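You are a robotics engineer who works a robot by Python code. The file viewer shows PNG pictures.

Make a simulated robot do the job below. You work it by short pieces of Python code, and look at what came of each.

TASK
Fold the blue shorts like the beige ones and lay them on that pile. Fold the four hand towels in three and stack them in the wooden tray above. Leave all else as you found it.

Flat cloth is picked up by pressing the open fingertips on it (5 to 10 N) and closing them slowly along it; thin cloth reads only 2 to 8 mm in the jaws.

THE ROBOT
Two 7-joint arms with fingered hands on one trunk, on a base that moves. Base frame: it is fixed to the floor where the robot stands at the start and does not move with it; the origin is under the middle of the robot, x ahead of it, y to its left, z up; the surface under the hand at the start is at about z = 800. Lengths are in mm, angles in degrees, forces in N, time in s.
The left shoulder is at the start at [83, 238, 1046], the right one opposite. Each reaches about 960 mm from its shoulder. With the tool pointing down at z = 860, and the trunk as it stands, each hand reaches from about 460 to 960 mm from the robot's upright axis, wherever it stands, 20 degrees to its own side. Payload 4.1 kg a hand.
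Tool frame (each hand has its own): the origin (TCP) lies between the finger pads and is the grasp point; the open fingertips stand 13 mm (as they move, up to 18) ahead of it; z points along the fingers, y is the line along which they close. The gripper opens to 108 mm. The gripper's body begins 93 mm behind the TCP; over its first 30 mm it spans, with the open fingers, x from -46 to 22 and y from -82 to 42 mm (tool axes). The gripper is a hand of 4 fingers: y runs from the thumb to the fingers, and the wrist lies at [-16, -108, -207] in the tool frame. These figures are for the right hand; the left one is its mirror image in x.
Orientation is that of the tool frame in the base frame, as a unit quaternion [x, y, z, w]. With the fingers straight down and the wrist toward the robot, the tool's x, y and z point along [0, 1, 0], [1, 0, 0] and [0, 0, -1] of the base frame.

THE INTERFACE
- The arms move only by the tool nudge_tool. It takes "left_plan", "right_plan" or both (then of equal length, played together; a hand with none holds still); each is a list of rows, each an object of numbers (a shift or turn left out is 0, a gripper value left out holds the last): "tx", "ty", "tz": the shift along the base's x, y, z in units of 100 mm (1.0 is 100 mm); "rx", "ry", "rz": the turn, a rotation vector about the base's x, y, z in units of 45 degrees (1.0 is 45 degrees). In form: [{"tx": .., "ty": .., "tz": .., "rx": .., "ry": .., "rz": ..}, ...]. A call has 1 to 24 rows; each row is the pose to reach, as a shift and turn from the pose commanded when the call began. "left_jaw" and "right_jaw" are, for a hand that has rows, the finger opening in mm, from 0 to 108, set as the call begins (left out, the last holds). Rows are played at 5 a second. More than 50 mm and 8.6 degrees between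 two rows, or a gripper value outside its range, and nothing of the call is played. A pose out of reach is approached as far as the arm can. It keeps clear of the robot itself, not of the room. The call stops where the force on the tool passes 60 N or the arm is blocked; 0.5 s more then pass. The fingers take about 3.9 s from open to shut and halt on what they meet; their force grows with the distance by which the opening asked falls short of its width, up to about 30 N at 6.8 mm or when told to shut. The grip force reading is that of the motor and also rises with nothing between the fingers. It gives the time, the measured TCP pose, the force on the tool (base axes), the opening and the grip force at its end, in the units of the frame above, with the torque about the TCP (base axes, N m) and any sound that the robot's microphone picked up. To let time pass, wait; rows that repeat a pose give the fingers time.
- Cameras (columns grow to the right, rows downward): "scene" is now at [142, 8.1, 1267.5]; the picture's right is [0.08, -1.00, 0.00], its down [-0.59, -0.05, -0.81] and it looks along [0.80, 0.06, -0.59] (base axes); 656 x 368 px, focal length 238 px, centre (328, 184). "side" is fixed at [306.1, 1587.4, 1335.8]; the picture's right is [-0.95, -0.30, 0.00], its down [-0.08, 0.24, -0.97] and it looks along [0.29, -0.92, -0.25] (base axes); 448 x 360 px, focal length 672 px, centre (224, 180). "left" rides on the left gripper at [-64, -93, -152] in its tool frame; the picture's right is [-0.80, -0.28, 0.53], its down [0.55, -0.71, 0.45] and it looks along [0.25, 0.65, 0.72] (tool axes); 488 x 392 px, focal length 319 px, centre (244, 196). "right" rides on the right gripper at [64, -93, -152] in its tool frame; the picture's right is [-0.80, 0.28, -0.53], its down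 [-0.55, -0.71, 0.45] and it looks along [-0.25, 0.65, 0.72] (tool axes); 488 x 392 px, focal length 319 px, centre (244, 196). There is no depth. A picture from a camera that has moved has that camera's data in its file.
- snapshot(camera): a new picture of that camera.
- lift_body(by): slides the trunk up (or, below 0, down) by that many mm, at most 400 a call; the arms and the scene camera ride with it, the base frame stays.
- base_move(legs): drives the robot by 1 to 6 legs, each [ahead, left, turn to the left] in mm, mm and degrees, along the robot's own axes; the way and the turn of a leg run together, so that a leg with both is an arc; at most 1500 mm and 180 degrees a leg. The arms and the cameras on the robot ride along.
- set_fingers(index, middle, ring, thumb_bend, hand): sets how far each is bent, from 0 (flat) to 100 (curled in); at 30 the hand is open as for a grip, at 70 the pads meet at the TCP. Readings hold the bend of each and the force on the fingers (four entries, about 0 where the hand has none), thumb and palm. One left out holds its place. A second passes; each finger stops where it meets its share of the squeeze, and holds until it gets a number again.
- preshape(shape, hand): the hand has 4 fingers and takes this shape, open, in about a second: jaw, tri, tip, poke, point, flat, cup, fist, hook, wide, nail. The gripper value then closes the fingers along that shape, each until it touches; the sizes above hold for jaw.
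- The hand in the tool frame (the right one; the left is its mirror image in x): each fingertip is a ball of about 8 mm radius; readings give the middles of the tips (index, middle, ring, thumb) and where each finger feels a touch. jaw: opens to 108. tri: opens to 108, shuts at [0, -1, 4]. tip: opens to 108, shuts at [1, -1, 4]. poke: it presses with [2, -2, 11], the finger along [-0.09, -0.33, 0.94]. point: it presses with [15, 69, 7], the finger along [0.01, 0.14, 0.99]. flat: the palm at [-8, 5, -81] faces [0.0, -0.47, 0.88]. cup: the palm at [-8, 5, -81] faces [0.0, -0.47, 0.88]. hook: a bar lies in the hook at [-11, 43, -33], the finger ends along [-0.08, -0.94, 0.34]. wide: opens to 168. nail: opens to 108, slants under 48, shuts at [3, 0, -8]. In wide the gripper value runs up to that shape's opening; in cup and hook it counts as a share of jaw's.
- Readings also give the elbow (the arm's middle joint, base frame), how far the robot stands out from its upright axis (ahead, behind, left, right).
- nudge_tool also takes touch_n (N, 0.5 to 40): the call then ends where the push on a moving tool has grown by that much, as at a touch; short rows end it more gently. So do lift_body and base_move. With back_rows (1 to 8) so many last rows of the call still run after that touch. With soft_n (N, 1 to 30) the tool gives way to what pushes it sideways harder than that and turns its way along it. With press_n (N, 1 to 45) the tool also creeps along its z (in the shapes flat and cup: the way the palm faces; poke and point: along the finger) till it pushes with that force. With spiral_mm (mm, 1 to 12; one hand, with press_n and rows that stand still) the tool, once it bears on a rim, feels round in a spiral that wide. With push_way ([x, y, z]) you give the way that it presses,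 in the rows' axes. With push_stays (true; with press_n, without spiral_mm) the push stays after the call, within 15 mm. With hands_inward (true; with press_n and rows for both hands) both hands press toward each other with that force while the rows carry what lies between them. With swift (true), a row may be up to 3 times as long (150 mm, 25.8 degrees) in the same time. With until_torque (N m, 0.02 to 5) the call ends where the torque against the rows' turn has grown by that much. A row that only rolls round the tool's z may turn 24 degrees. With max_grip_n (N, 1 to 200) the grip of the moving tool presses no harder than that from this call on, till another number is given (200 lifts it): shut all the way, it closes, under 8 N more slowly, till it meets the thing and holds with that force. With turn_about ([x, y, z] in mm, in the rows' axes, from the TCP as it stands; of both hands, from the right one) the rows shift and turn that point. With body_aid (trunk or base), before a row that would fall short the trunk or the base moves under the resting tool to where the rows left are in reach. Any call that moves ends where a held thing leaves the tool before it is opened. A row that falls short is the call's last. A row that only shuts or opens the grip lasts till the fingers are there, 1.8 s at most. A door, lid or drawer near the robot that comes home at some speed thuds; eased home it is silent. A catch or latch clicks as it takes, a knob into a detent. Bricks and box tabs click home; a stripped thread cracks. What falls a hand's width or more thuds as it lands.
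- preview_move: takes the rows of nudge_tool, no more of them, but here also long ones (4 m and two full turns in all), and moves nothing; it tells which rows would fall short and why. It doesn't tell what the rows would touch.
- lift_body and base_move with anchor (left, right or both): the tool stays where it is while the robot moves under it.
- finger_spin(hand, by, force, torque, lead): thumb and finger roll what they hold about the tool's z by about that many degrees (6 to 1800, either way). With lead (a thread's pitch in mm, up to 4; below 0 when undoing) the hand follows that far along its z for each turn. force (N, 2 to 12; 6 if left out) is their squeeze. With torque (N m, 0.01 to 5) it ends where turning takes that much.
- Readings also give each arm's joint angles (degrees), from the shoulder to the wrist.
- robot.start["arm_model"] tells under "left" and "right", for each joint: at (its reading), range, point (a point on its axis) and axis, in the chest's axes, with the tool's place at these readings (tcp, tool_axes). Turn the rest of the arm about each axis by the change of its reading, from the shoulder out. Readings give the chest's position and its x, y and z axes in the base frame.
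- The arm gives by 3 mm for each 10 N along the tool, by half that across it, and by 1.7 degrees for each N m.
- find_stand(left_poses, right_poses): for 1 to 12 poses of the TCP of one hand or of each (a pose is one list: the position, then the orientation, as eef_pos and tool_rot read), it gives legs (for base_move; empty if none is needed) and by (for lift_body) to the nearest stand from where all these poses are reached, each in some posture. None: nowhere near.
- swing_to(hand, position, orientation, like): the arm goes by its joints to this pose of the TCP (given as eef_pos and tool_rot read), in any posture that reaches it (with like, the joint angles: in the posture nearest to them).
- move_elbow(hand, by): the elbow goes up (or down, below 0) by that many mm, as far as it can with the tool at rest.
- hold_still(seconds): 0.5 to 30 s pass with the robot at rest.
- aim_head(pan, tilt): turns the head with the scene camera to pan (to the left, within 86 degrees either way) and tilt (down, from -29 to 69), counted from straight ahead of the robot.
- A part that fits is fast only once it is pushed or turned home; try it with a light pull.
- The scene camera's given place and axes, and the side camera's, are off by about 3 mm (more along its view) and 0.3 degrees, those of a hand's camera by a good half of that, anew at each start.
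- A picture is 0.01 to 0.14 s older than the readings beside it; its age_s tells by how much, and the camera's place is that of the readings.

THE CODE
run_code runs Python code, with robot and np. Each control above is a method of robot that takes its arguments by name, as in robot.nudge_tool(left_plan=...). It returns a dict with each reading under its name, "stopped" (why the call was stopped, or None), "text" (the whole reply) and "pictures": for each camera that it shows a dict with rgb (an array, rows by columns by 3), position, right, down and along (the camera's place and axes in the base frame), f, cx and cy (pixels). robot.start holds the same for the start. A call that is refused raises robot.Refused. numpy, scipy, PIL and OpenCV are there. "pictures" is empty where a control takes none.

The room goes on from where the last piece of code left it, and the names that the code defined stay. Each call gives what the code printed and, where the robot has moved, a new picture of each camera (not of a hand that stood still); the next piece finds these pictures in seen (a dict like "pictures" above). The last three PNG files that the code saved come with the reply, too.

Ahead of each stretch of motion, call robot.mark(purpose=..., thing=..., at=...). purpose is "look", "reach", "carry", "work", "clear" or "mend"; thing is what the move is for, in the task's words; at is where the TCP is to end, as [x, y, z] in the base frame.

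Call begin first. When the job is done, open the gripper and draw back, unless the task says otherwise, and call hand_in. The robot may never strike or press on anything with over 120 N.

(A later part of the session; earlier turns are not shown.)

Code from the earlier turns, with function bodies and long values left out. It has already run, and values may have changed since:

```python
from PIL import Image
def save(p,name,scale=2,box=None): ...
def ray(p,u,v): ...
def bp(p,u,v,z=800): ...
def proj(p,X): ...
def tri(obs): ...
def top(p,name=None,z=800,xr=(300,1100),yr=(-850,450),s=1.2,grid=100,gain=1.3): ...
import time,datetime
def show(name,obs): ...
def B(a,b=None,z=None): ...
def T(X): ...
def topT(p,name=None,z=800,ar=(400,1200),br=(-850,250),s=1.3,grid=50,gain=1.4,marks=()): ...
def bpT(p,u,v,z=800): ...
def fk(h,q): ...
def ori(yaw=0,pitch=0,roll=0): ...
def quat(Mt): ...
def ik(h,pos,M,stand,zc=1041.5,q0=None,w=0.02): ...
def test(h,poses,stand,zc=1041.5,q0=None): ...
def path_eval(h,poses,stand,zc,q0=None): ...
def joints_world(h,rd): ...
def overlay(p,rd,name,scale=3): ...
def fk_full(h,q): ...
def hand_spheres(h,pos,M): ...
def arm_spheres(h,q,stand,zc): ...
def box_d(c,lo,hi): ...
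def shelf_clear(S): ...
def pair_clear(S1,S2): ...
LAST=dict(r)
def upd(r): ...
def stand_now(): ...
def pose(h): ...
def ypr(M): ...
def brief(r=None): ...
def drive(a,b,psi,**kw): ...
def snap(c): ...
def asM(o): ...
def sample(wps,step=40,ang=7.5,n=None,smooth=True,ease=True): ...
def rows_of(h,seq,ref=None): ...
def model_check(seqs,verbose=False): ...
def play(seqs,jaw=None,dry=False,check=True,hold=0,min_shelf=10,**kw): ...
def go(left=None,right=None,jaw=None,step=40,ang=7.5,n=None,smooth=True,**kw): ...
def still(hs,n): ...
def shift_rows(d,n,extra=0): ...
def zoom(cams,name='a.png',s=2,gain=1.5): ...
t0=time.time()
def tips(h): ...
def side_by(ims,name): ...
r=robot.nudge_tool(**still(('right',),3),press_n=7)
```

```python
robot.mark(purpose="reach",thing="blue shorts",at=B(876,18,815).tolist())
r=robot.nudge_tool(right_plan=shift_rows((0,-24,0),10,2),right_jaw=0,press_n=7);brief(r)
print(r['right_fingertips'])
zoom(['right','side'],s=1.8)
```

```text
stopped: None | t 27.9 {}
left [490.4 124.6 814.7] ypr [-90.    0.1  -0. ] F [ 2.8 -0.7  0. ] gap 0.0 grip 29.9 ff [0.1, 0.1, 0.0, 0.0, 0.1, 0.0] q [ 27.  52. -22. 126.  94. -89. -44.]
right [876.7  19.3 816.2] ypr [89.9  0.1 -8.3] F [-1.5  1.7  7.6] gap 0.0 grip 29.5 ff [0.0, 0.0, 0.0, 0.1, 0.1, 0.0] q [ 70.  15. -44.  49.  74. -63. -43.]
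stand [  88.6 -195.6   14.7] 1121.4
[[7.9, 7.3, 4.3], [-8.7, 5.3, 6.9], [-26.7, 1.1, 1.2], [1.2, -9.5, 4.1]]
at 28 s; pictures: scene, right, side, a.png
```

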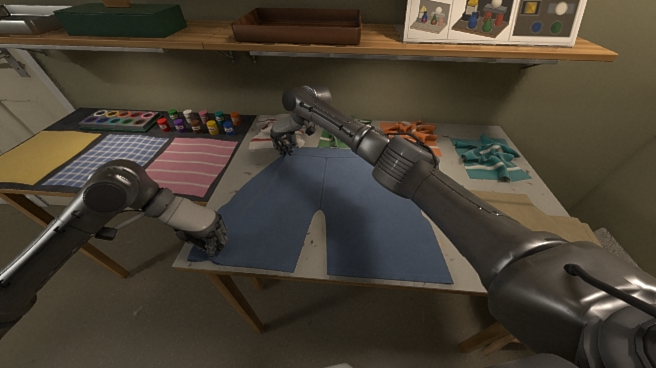

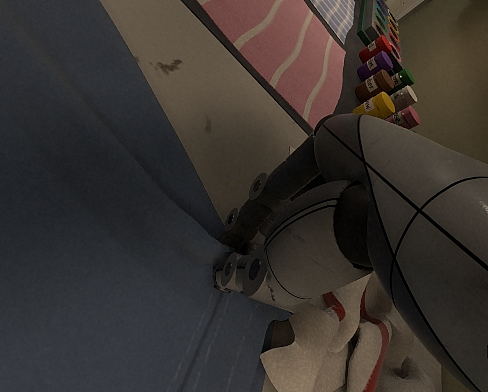

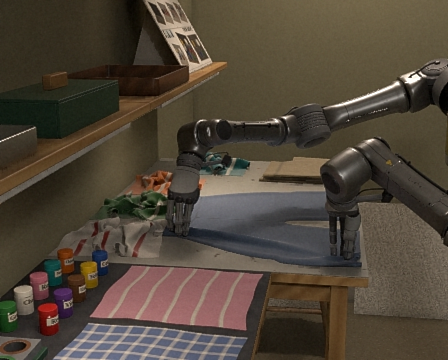

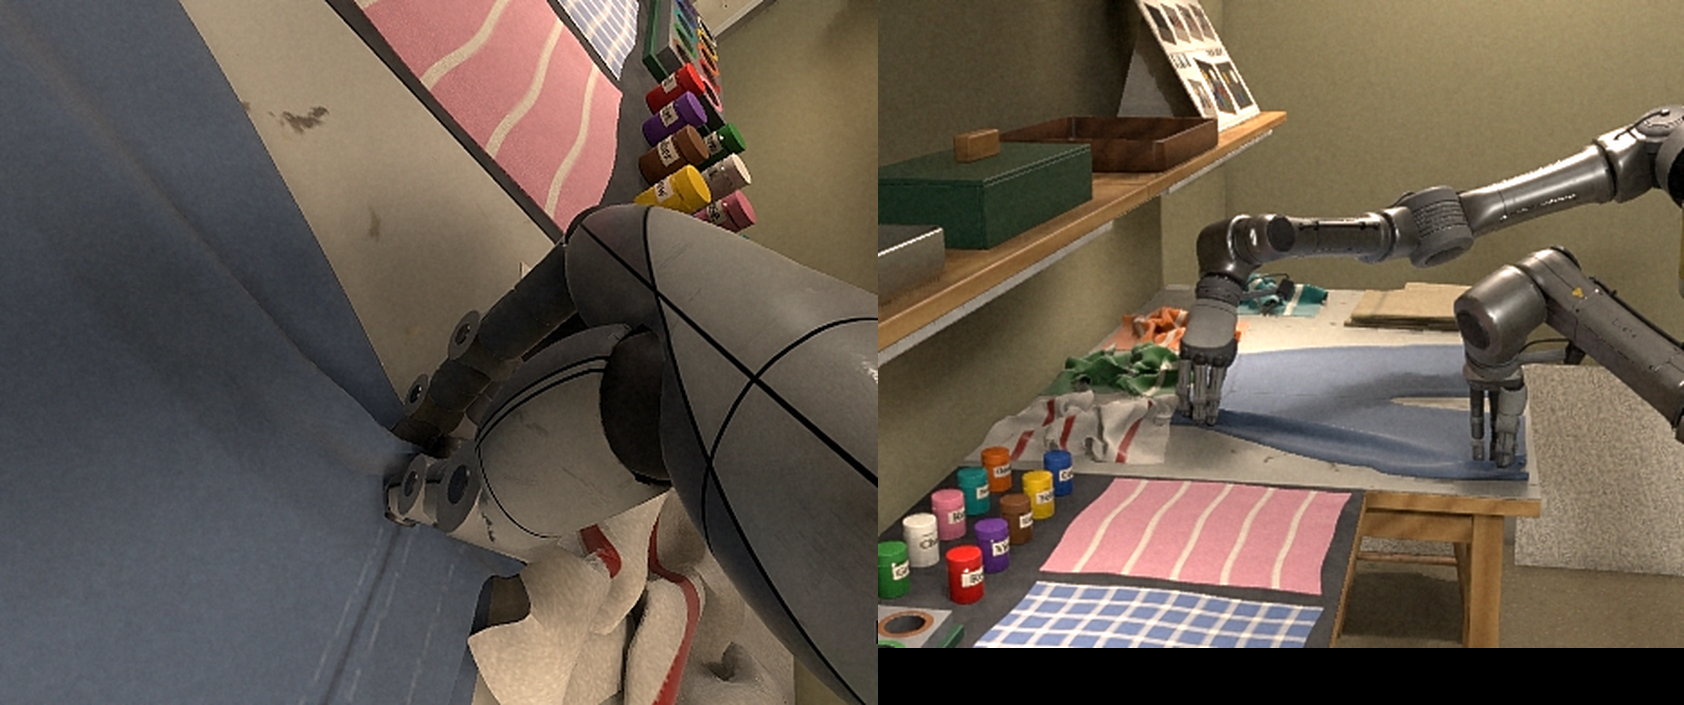

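```python
robot.mark(purpose="work",thing="blue shorts",at=B(490,-350,830).tolist())
def arc(a,r,ths,k=0.8,z0=816,bc=-122): return [(a,bc+r*np.cos(np.radians(t)),z0+k*r*np.sin(np.radians(t))) for t in ths]
ths=[20,45,70,100]
r=go(left=[(p,None) for p in arc(492,243,ths,.8)],right=[(p,(90,0,rl)) for p,rl in zip(arc(874,139,ths,.8),[-14,-22,-28,-28])],step=25)
brief(r)
zoom(['scene','side'],s=1.6)
```

```text
16 rows {'shelf': 26, 'pair': 136, 'err': 0} reach ok
stopped: None | t 32.5 {}
left [ 491.4 -163.8 1006.6] ypr [-90.   -0.   -0.1] F [ 1.6 -0.9  0.4] gap 0.0 grip 30.2 ff [0.1, 0.0, 0.1, 0.0, 0.0, 0.0] q [ 66.  26. -38. 133.  90. -88.   6.]
right [ 874.5 -147.4  921.7] ypr [ 89.6   0.3 -27.6] F [-0.2  1.7  0.5] gap 0.0 grip 29.9 ff [0.0, 0.0, 0.0, 0.1, 0.0, 0.1] q [ 56.  42. -39.  96.  63. -66. -32.]
stand [  88.6 -195.6   14.7] 1121.6
at 33 s; pictures: scene, right, left, side, a.png
```

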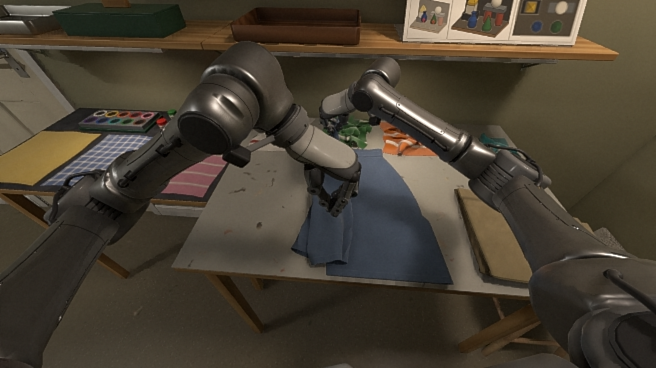

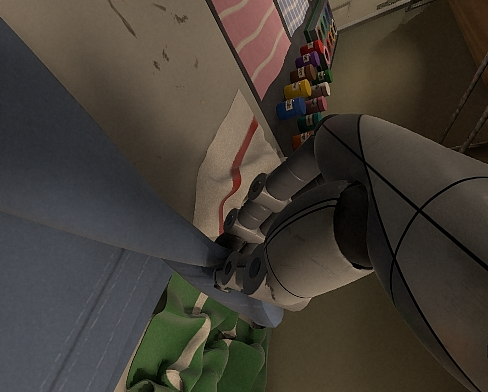

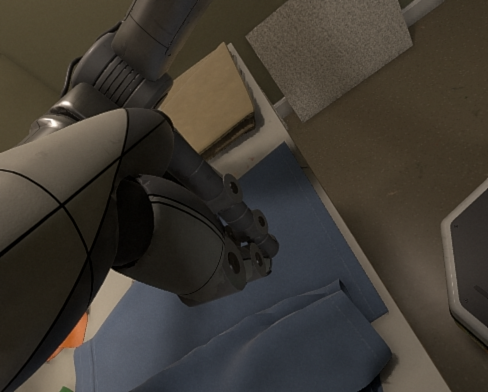

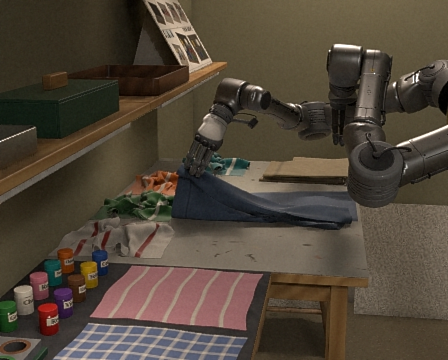

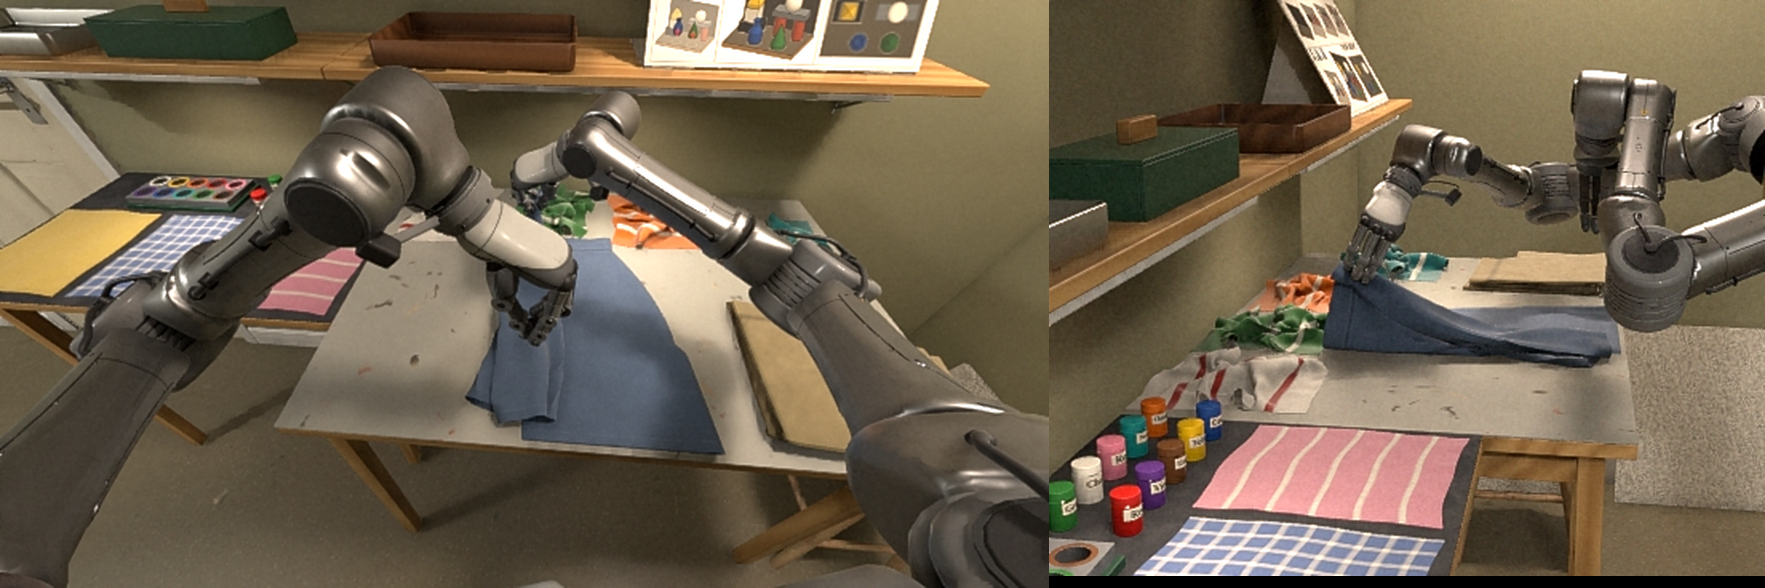

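```python
print(r['text'][:200]);print(LAST['left_fingertips'],LAST['right_fingertips'])
pl=snap('left');ps=snap('scene');pd=snap('side')
side_by([topT(pl,z=815,ar=(420,820),br=(-330,50),s=2.2,grid=20,gain=2),topT(ps,z=815,ar=(420,820),br=(-330,50),s=2.2,grid=20,gain=2)],'a.png')
def big(p,name,scale,box=None,gain=1.6):
    q=dict(p);q['rgb']=np.clip(p['rgb']*float(gain),0,255).astype(np.uint8);save(q,name,scale,box)
big(pd,'b.png',7,(150,150,380,250))
side_by([Image.fromarray(np.clip(pl['rgb']*2.2,0,255).astype(np.uint8)).crop((130,230,440,392)).resize((1240,648),Image.LANCZOS),Image.fromarray(np.clip(ps['rgb']*2.2,0,255).astype(np.uint8)).crop((280,190,370,290)).resize((583,648),Image.LANCZOS)],'c.png')
```

```text
clock: 32.5
left_eef_pos: [510.7, -86.7, 1006.6]
left_tool_rot: [0.997, 0.077, -0.001, 0.0]
left_ft_force: [1.7, -0.6, 0.4]
left_torque: [0.17, 0.16, -0.17]
left_finger_gap: 0.0
left_grip_force: 30.2

[[-9.4, 2.6, 4.0], [8.6, -2.3, 1.1], [27.6, -0.1, 0.6], [-2.1, -3.3, 2.0]] [[9.1, 5.8, 3.6], [-8.3, 6.0, 7.1], [-26.7, 1.1, 1.2], [1.2, -9.5, 4.1]]
at 33 s; pictures: a.png, b.png, c.png
```

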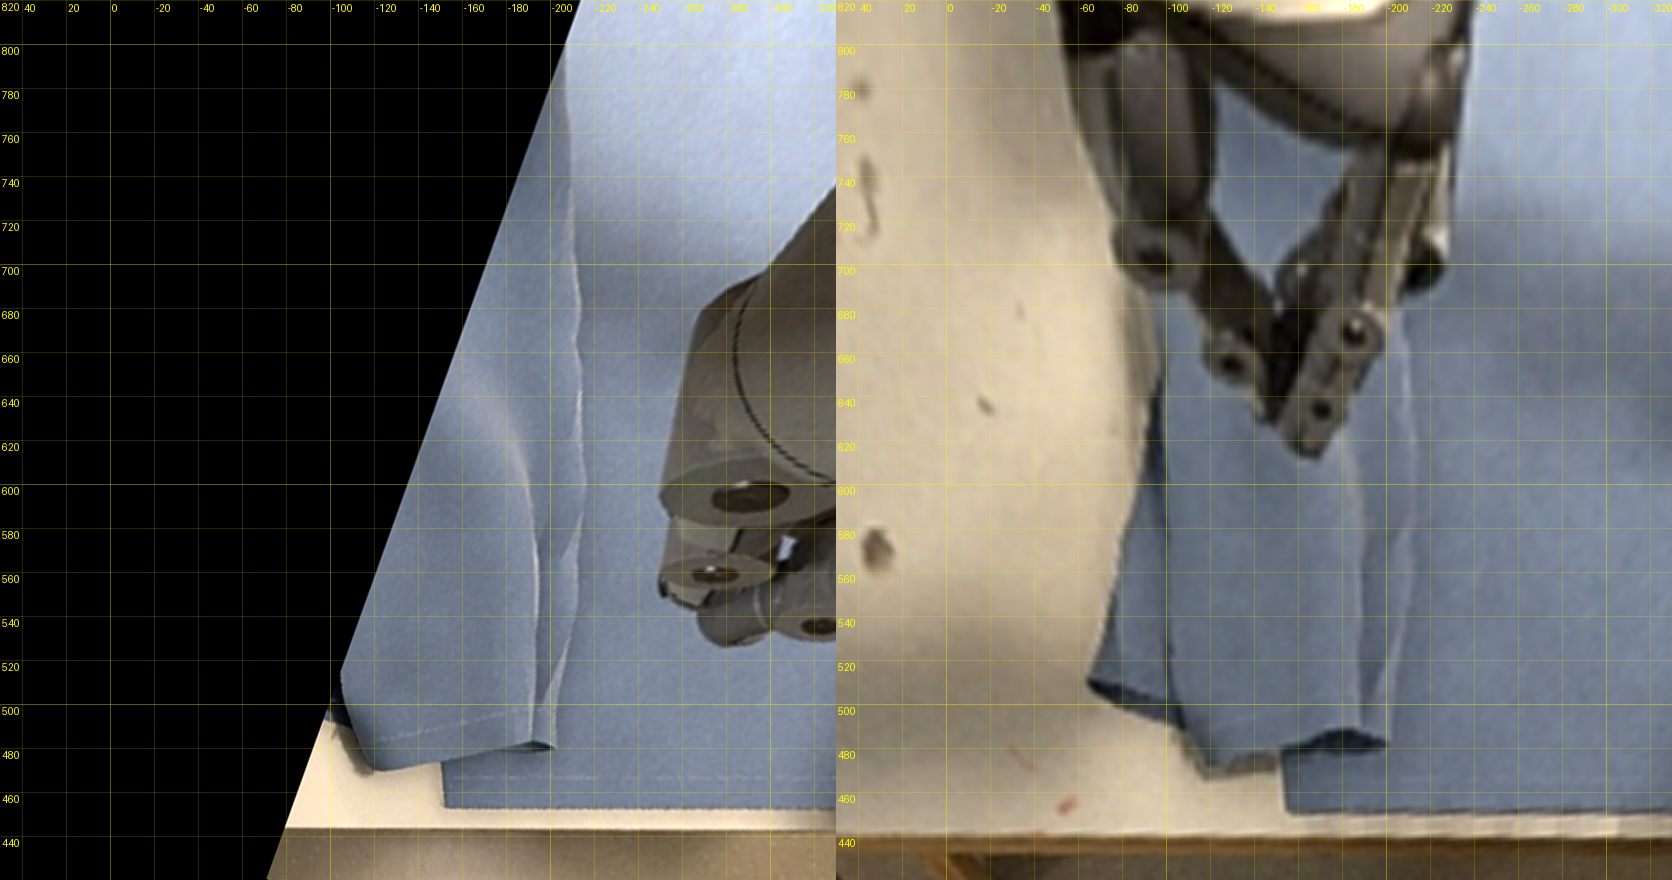

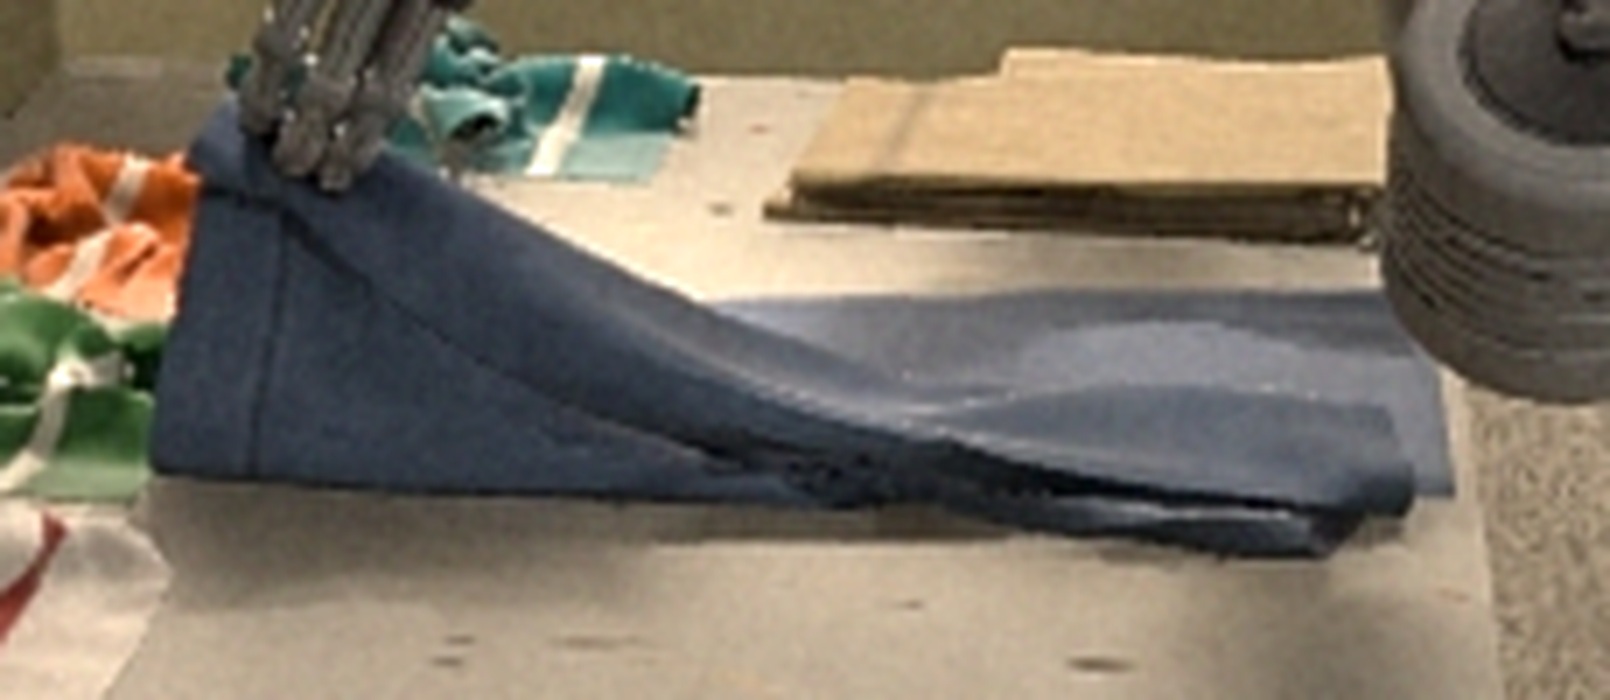

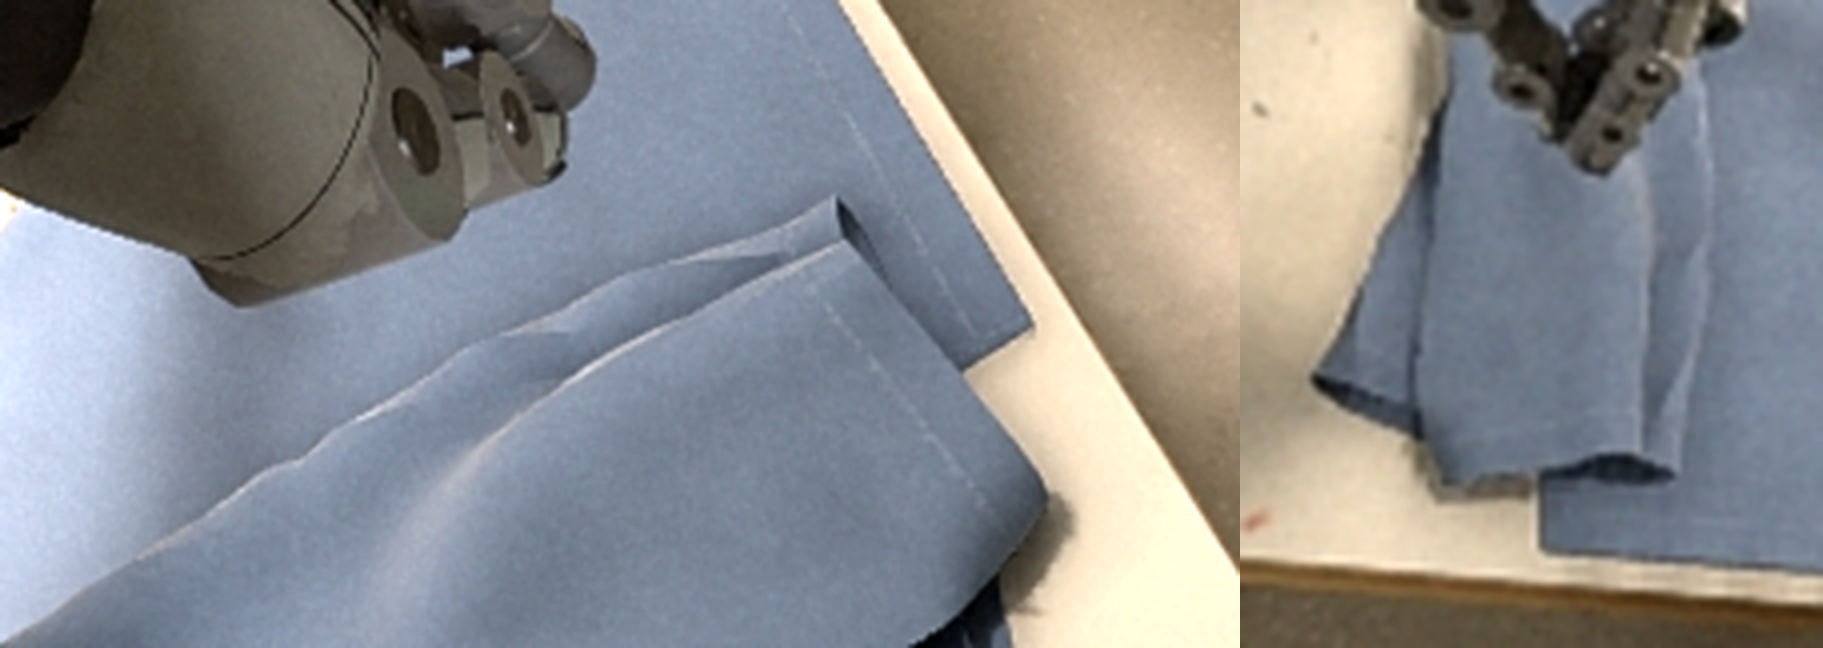

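```python
def triT(obs):
    X,e=tri(obs);return np.round(T(X),1),e
print('corner',triT([(pl,391.8,352.5),(ps,310.9,264.8),(pd,351.1,222.6)]))
print('corner2',triT([(pl,391.8,352.5),(pd,351.1,222.6)]),triT([(pl,391.8,352.5),(ps,310.9,264.8)]))
print('fold hem',triT([(pl,130+838/4,230+197/4),(ps,280+(1678-1240)/6.48,190+472/6.48)]))
print('fold top',triT([(pl,130+845/4,230+240/4),(ps,280+(1642-1240)/6.48,190+457/6.48),(pd,150+1385/7,150+408/7)]))
print('inner',triT([(ps,280+(1312-1240)/6.48,190+378/6.48),(pd,150+1322/7,150+548/7)]))
print('R inner hem',triT([(pl,130+1033/4,230+324/4),(ps,280+(1542-1240)/6.48,190+550/6.48),(pd,150+1453/7,150+493/7)]))
big(pd,'a.png',16,(290,195,370,240),2.4)
```

```text
corner (array([ 473.1, -119.3,  809.3]), [array([-1.2,  4.1]), array([0.9, 0.7]), array([ 0.7, -0.3])])
corner2 (array([ 472.6, -122.3,  807.1]), [array([-2.1,  0.7]), array([0.8, 0.2])]) (array([ 468. , -119.1,  824.1]), [array([0.8, 0.5]), array([ 0.3, -0.2])])
fold hem (array([ 479.2, -200.6,  821.3]), [array([-0.9, -0.4]), array([-0.3,  0.3])])
fold top (array([ 482. , -188. ,  825.2]), [array([-0.5, -0.1]), array([-0.2,  0.3]), array([-0.1, -0. ])])
inner (array([508.4, -63.5, 811.8]), [array([-0.3,  1.2]), array([-1. , -0.6])])
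R inner hem (array([ 455.7, -155.3,  803.6]), [array([-1.6,  1.1]), array([0.1, 0.2]), array([0.6, 0. ])])
at 33 s; pictures: a.png
```

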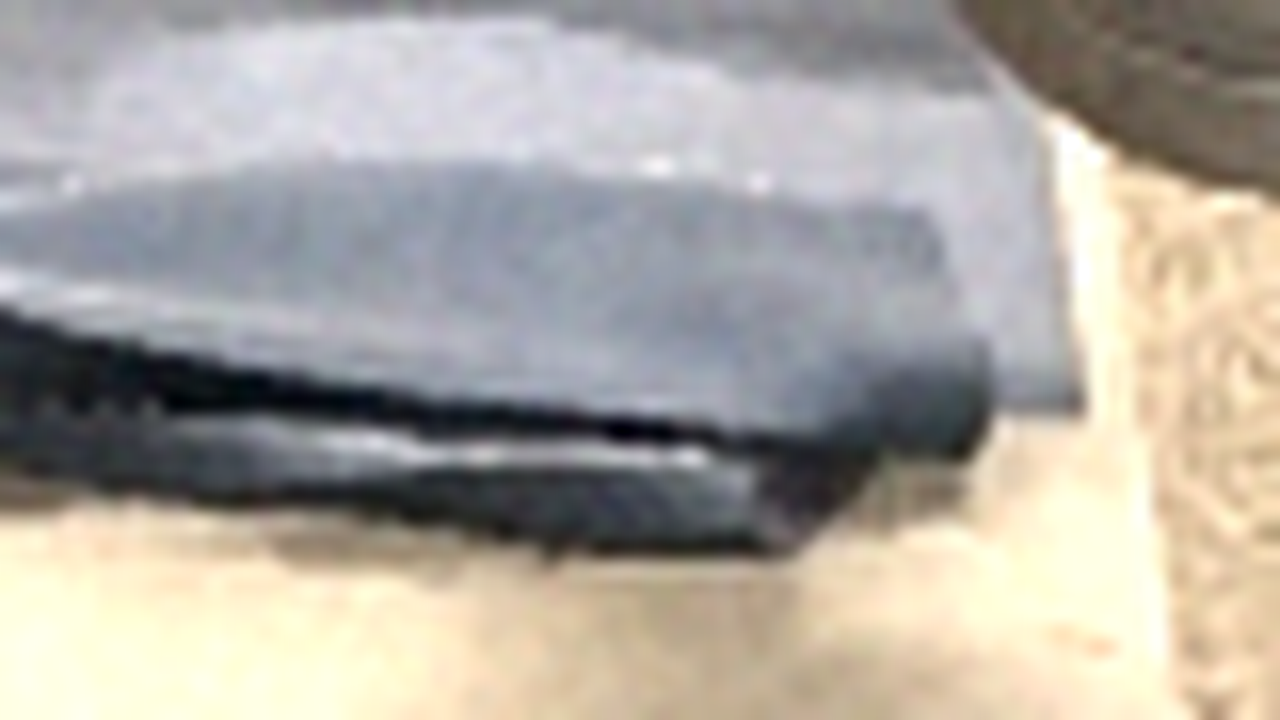

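```python
robot.mark(purpose="mend",thing="blue shorts",at=B(484,-128,820).tolist())
r=go(left=[((484,-128,842),(-84,0,0))],jaw=60,n=11);brief(r)
print(np.round(tips('left')))
zoom(['left','side'],s=1.8,gain=2)
topT(snap('left'),'b.png',z=820,ar=(420,620),br=(-230,-30),s=4,grid=20,gain=2.2,marks=tips('left'))
```

```text
11 rows {'shelf': 51, 'pair': 137, 'err': 0} reach ok
stopped: None | t 35.9 {}
left [ 483.9 -127.4  841.5] ypr [-84.3   0.    0.1] F [ 0.7 -0.8 -1. ] gap 60.5 grip 0.2 ff [0.0, 0.1, 0.0, 0.1, 0.0, 0.1] q [ 45.  31. -51. 136.  68. -81.  -2.]
right [ 874.5 -147.3  921.8] ypr [ 89.8   0.3 -27.6] F [-0.3  2.   0.5] gap 0.0 grip 30.3 ff [0.1, 0.1, 0.0, 0.0, 0.1, 0.0] q [ 56.  42. -39.  96.  63. -66. -32.]
stand [  88.6 -195.6   14.7] 1121.5
[[ 479. -166.  838.]
 [ 497. -164.  838.]
 [ 514. -163.  840.]
 [ 484.  -88.  838.]]
at 36 s; pictures: scene, left, side, a.png, b.png
```

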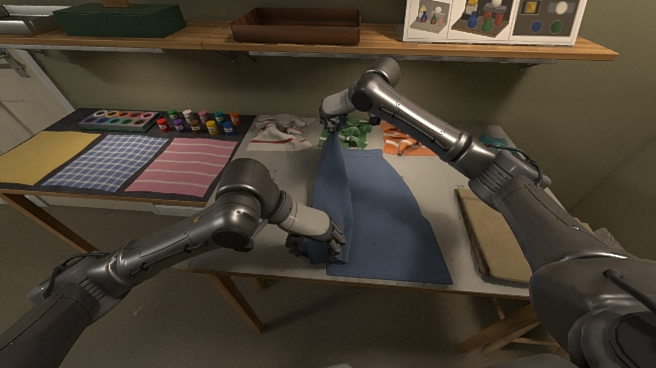

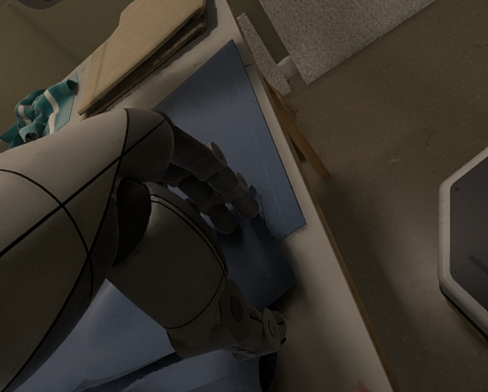

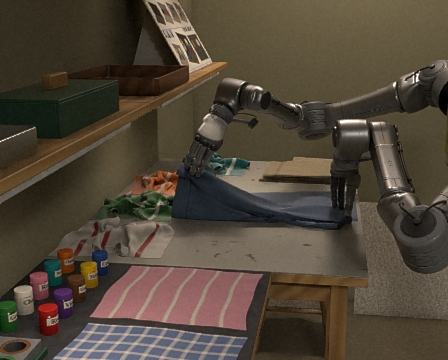

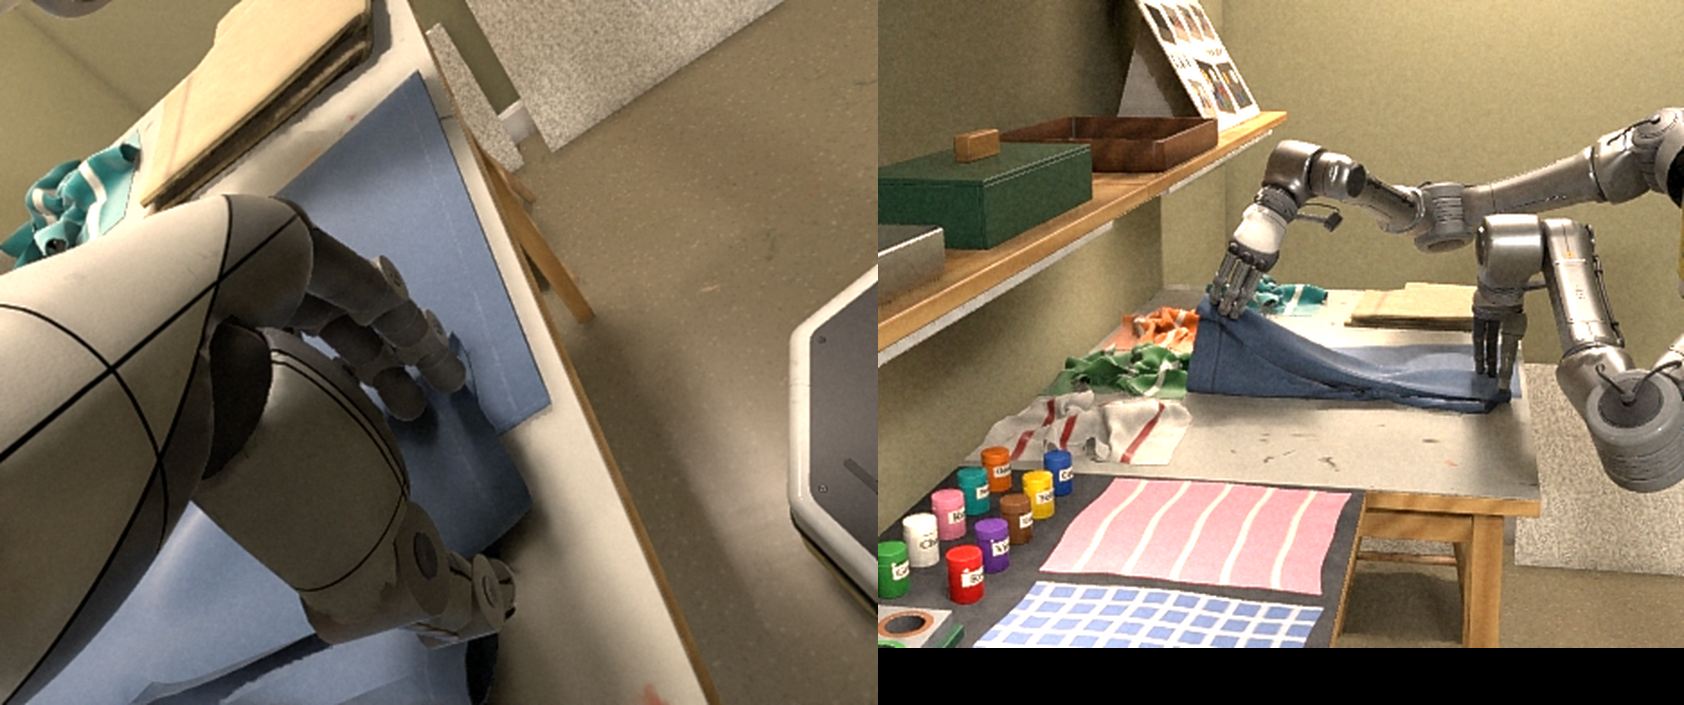

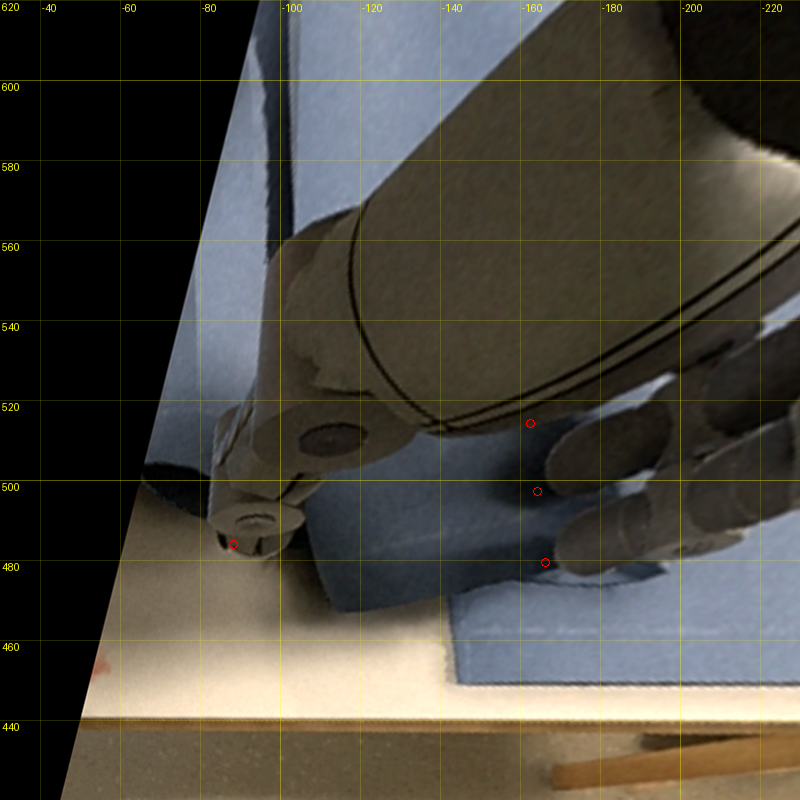

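```python
r=robot.nudge_tool(left_plan=shift_rows((3,0,-30),5),touch_n=5);brief(r)
r=robot.nudge_tool(left_plan=shift_rows((3,-27,0),11,2),left_jaw=0,press_n=6);brief(r)
print(r['left_fingertips'])
zoom(['left','side'],s=1.8,gain=2)
big(snap('side'),'b.png',12,(270,175,380,245),2.4)
```

```text
stopped: stopped in row 5 (left hand): the force on the tool changed by as much as was asked; the commanded pose now lies on the row's line, as far along as the tool got | t 37.8 {}
left [ 486.1 -128.3  819.4] ypr [-84.3   0.3   0.2] F [-0.6 -0.2  2.1] gap 60.1 grip 0.1 ff [0.1, 0.0, 0.0, 0.0, 0.0, 0.0] q [ 43.  31. -53. 135.  65. -80.  -5.]
right [ 874.4 -147.2  921.8] ypr [ 89.8   0.3 -27.6] F [-0.1  2.2  0.8] gap 0.0 grip 29.6 ff [0.1, 0.1, 0.1, 0.1, 0.1, 0.0] q [ 56.  42. -39.  96.  63. -66. -32.]
stand [  88.6 -195.6   14.7] 1121.5
stopped: None | t 40.9 {}
left [ 489.2 -154.9  817.1] ypr [-83.9   0.2   0.3] F [-0.  -0.1  4.7] gap 0.0 grip 29.7 ff [0.0, 0.0, 0.0, 0.0, 0.0, 0.1] q [ 44.  27. -55. 133.  62. -80.  -2.]
right [ 874.3 -147.   921.7] ypr [ 89.8   0.3 -27.6] F [0.1 2.3 0.5] gap 0.0 grip 29.6 ff [0.0, 0.0, 0.0, 0.1, 0.1, 0.1] q [ 56.  42. -39.  96.  63. -66. -32.]
stand [  88.6 -195.5   14.7] 1121.5
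[[-10.6, 1.5, 4.1], [10.6, 5.1, 3.0], [27.5, 0.5, 0.5], [0.2, -13.0, 4.4]]
at 41 s; pictures: scene, left, side, a.png, b.png
```

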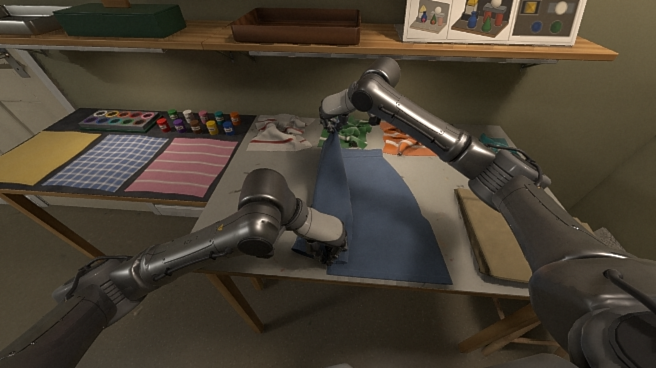

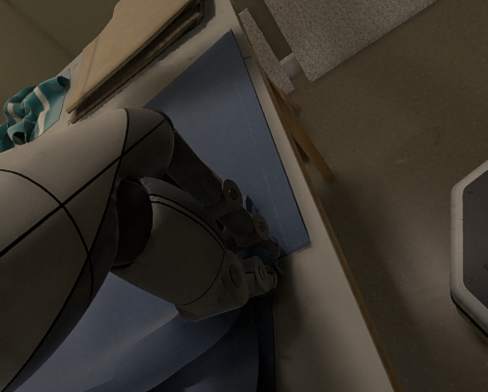

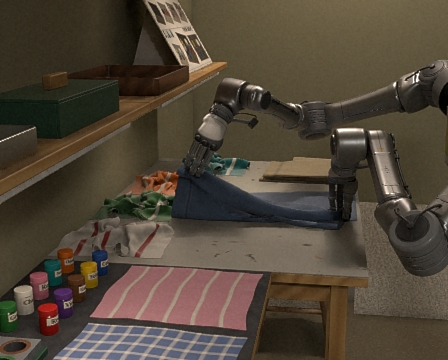

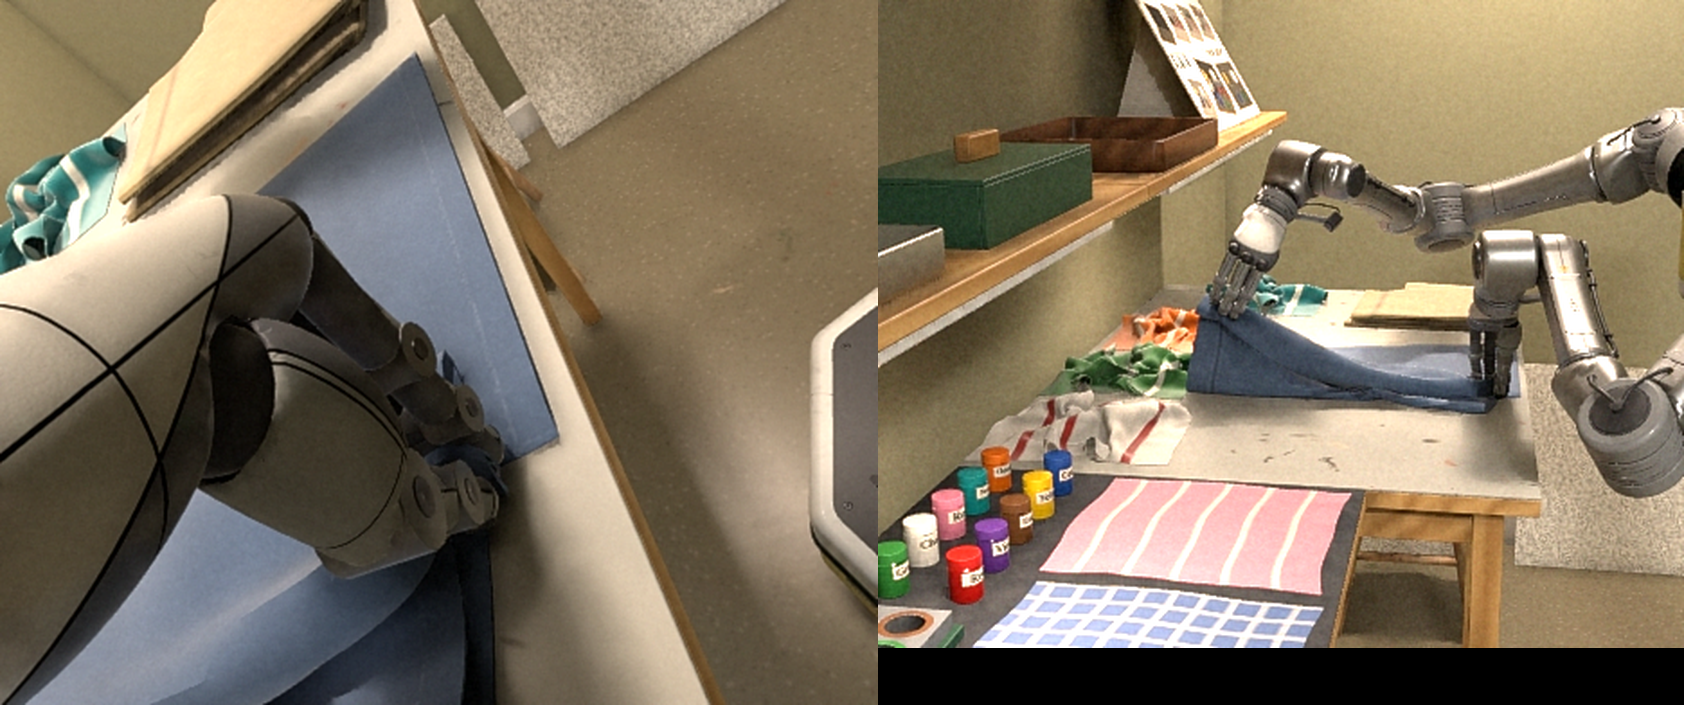

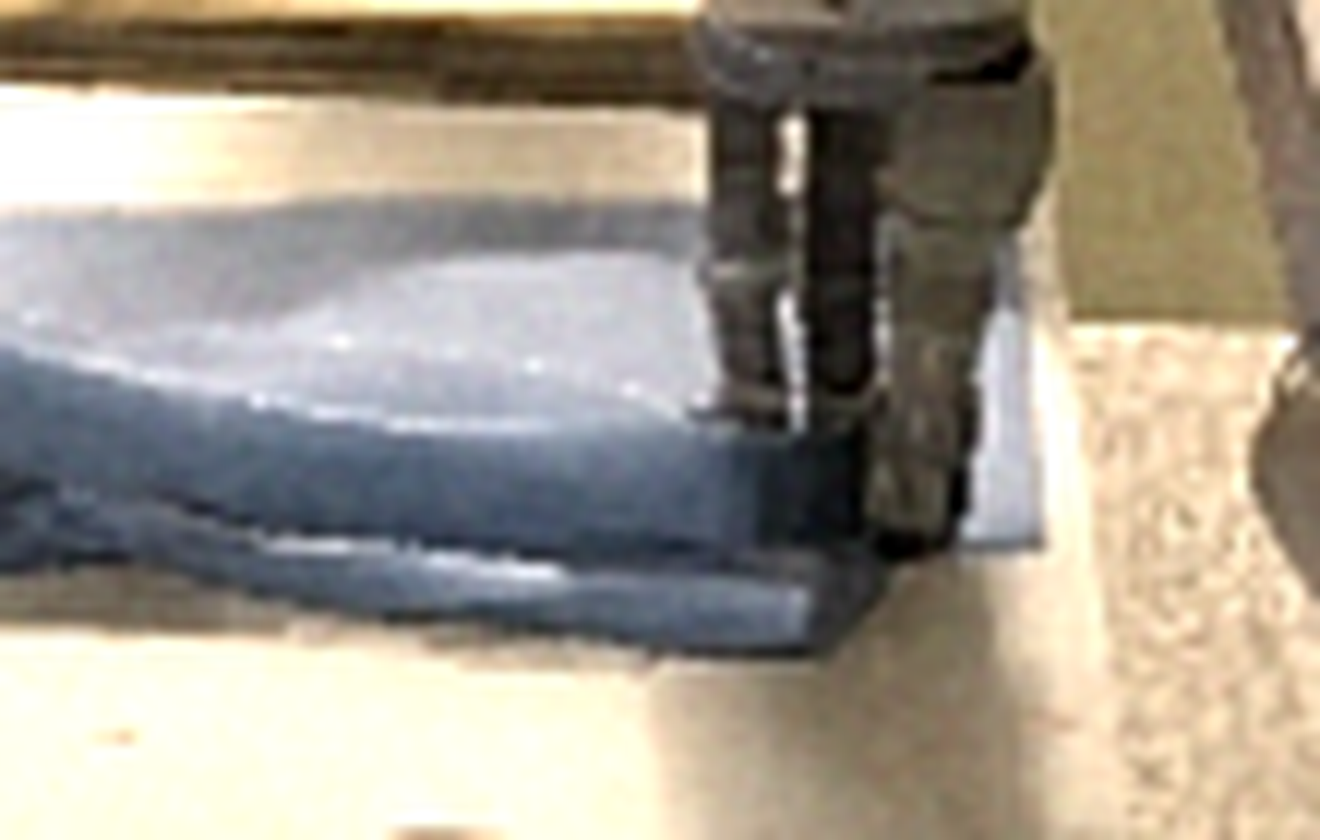

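```python
robot.mark(purpose="work",thing="blue shorts",at=B(488,-375,830).tolist())
r=go(left=[((492,-175,880),None),((492,-260,925),(-90,0,0))],right=[((874,-165,915),None),((874,-200,895),(90,0,-24))],step=22)
brief(r);print(r['left_fingertips'],r['right_fingertips'])
zoom(['left','right'],s=1.7,gain=2)
big(snap('side'),'b.png',7,(150,140,380,250),2)
topT(snap('scene'),'c.png',z=806,ar=(420,1000),br=(-520,50),s=1.8,gain=2)
```

```text
8 rows {'shelf': 38, 'pair': 126, 'err': 0} reach ok
stopped: None | t 43.2 {}
left [ 492.4 -260.1  923.2] ypr [-90.1  -0.2   0.1] F [ 0.7 -0.  -1. ] gap 0.0 grip 29.9 ff [0.0, 0.1, 0.0, 0.1, 0.0, 0.1] q [ 62.  13. -52. 126.  71. -85.   7.]
right [ 873.8 -200.3  894.9] ypr [ 90.   -0.2 -24. ] F [0.3 1.1 0.1] gap 0.0 grip 30.4 ff [0.0, 0.1, 0.0, 0.0, 0.0, 0.0] q [ 52.  46. -36.  96.  69. -66. -37.]
stand [  88.6 -195.5   14.7] 1121.2
[[-10.8, 3.9, 5.1], [10.6, 5.6, 3.6], [27.5, 0.5, 0.5], [-1.0, -11.2, 3.2]] [[9.1, 5.8, 3.6], [-8.3, 6.0, 7.1], [-26.7, 1.1, 1.2], [1.2, -9.5, 4.1]]
at 44 s; pictures: scene, right, left, side, a.png, b.png, c.png
```

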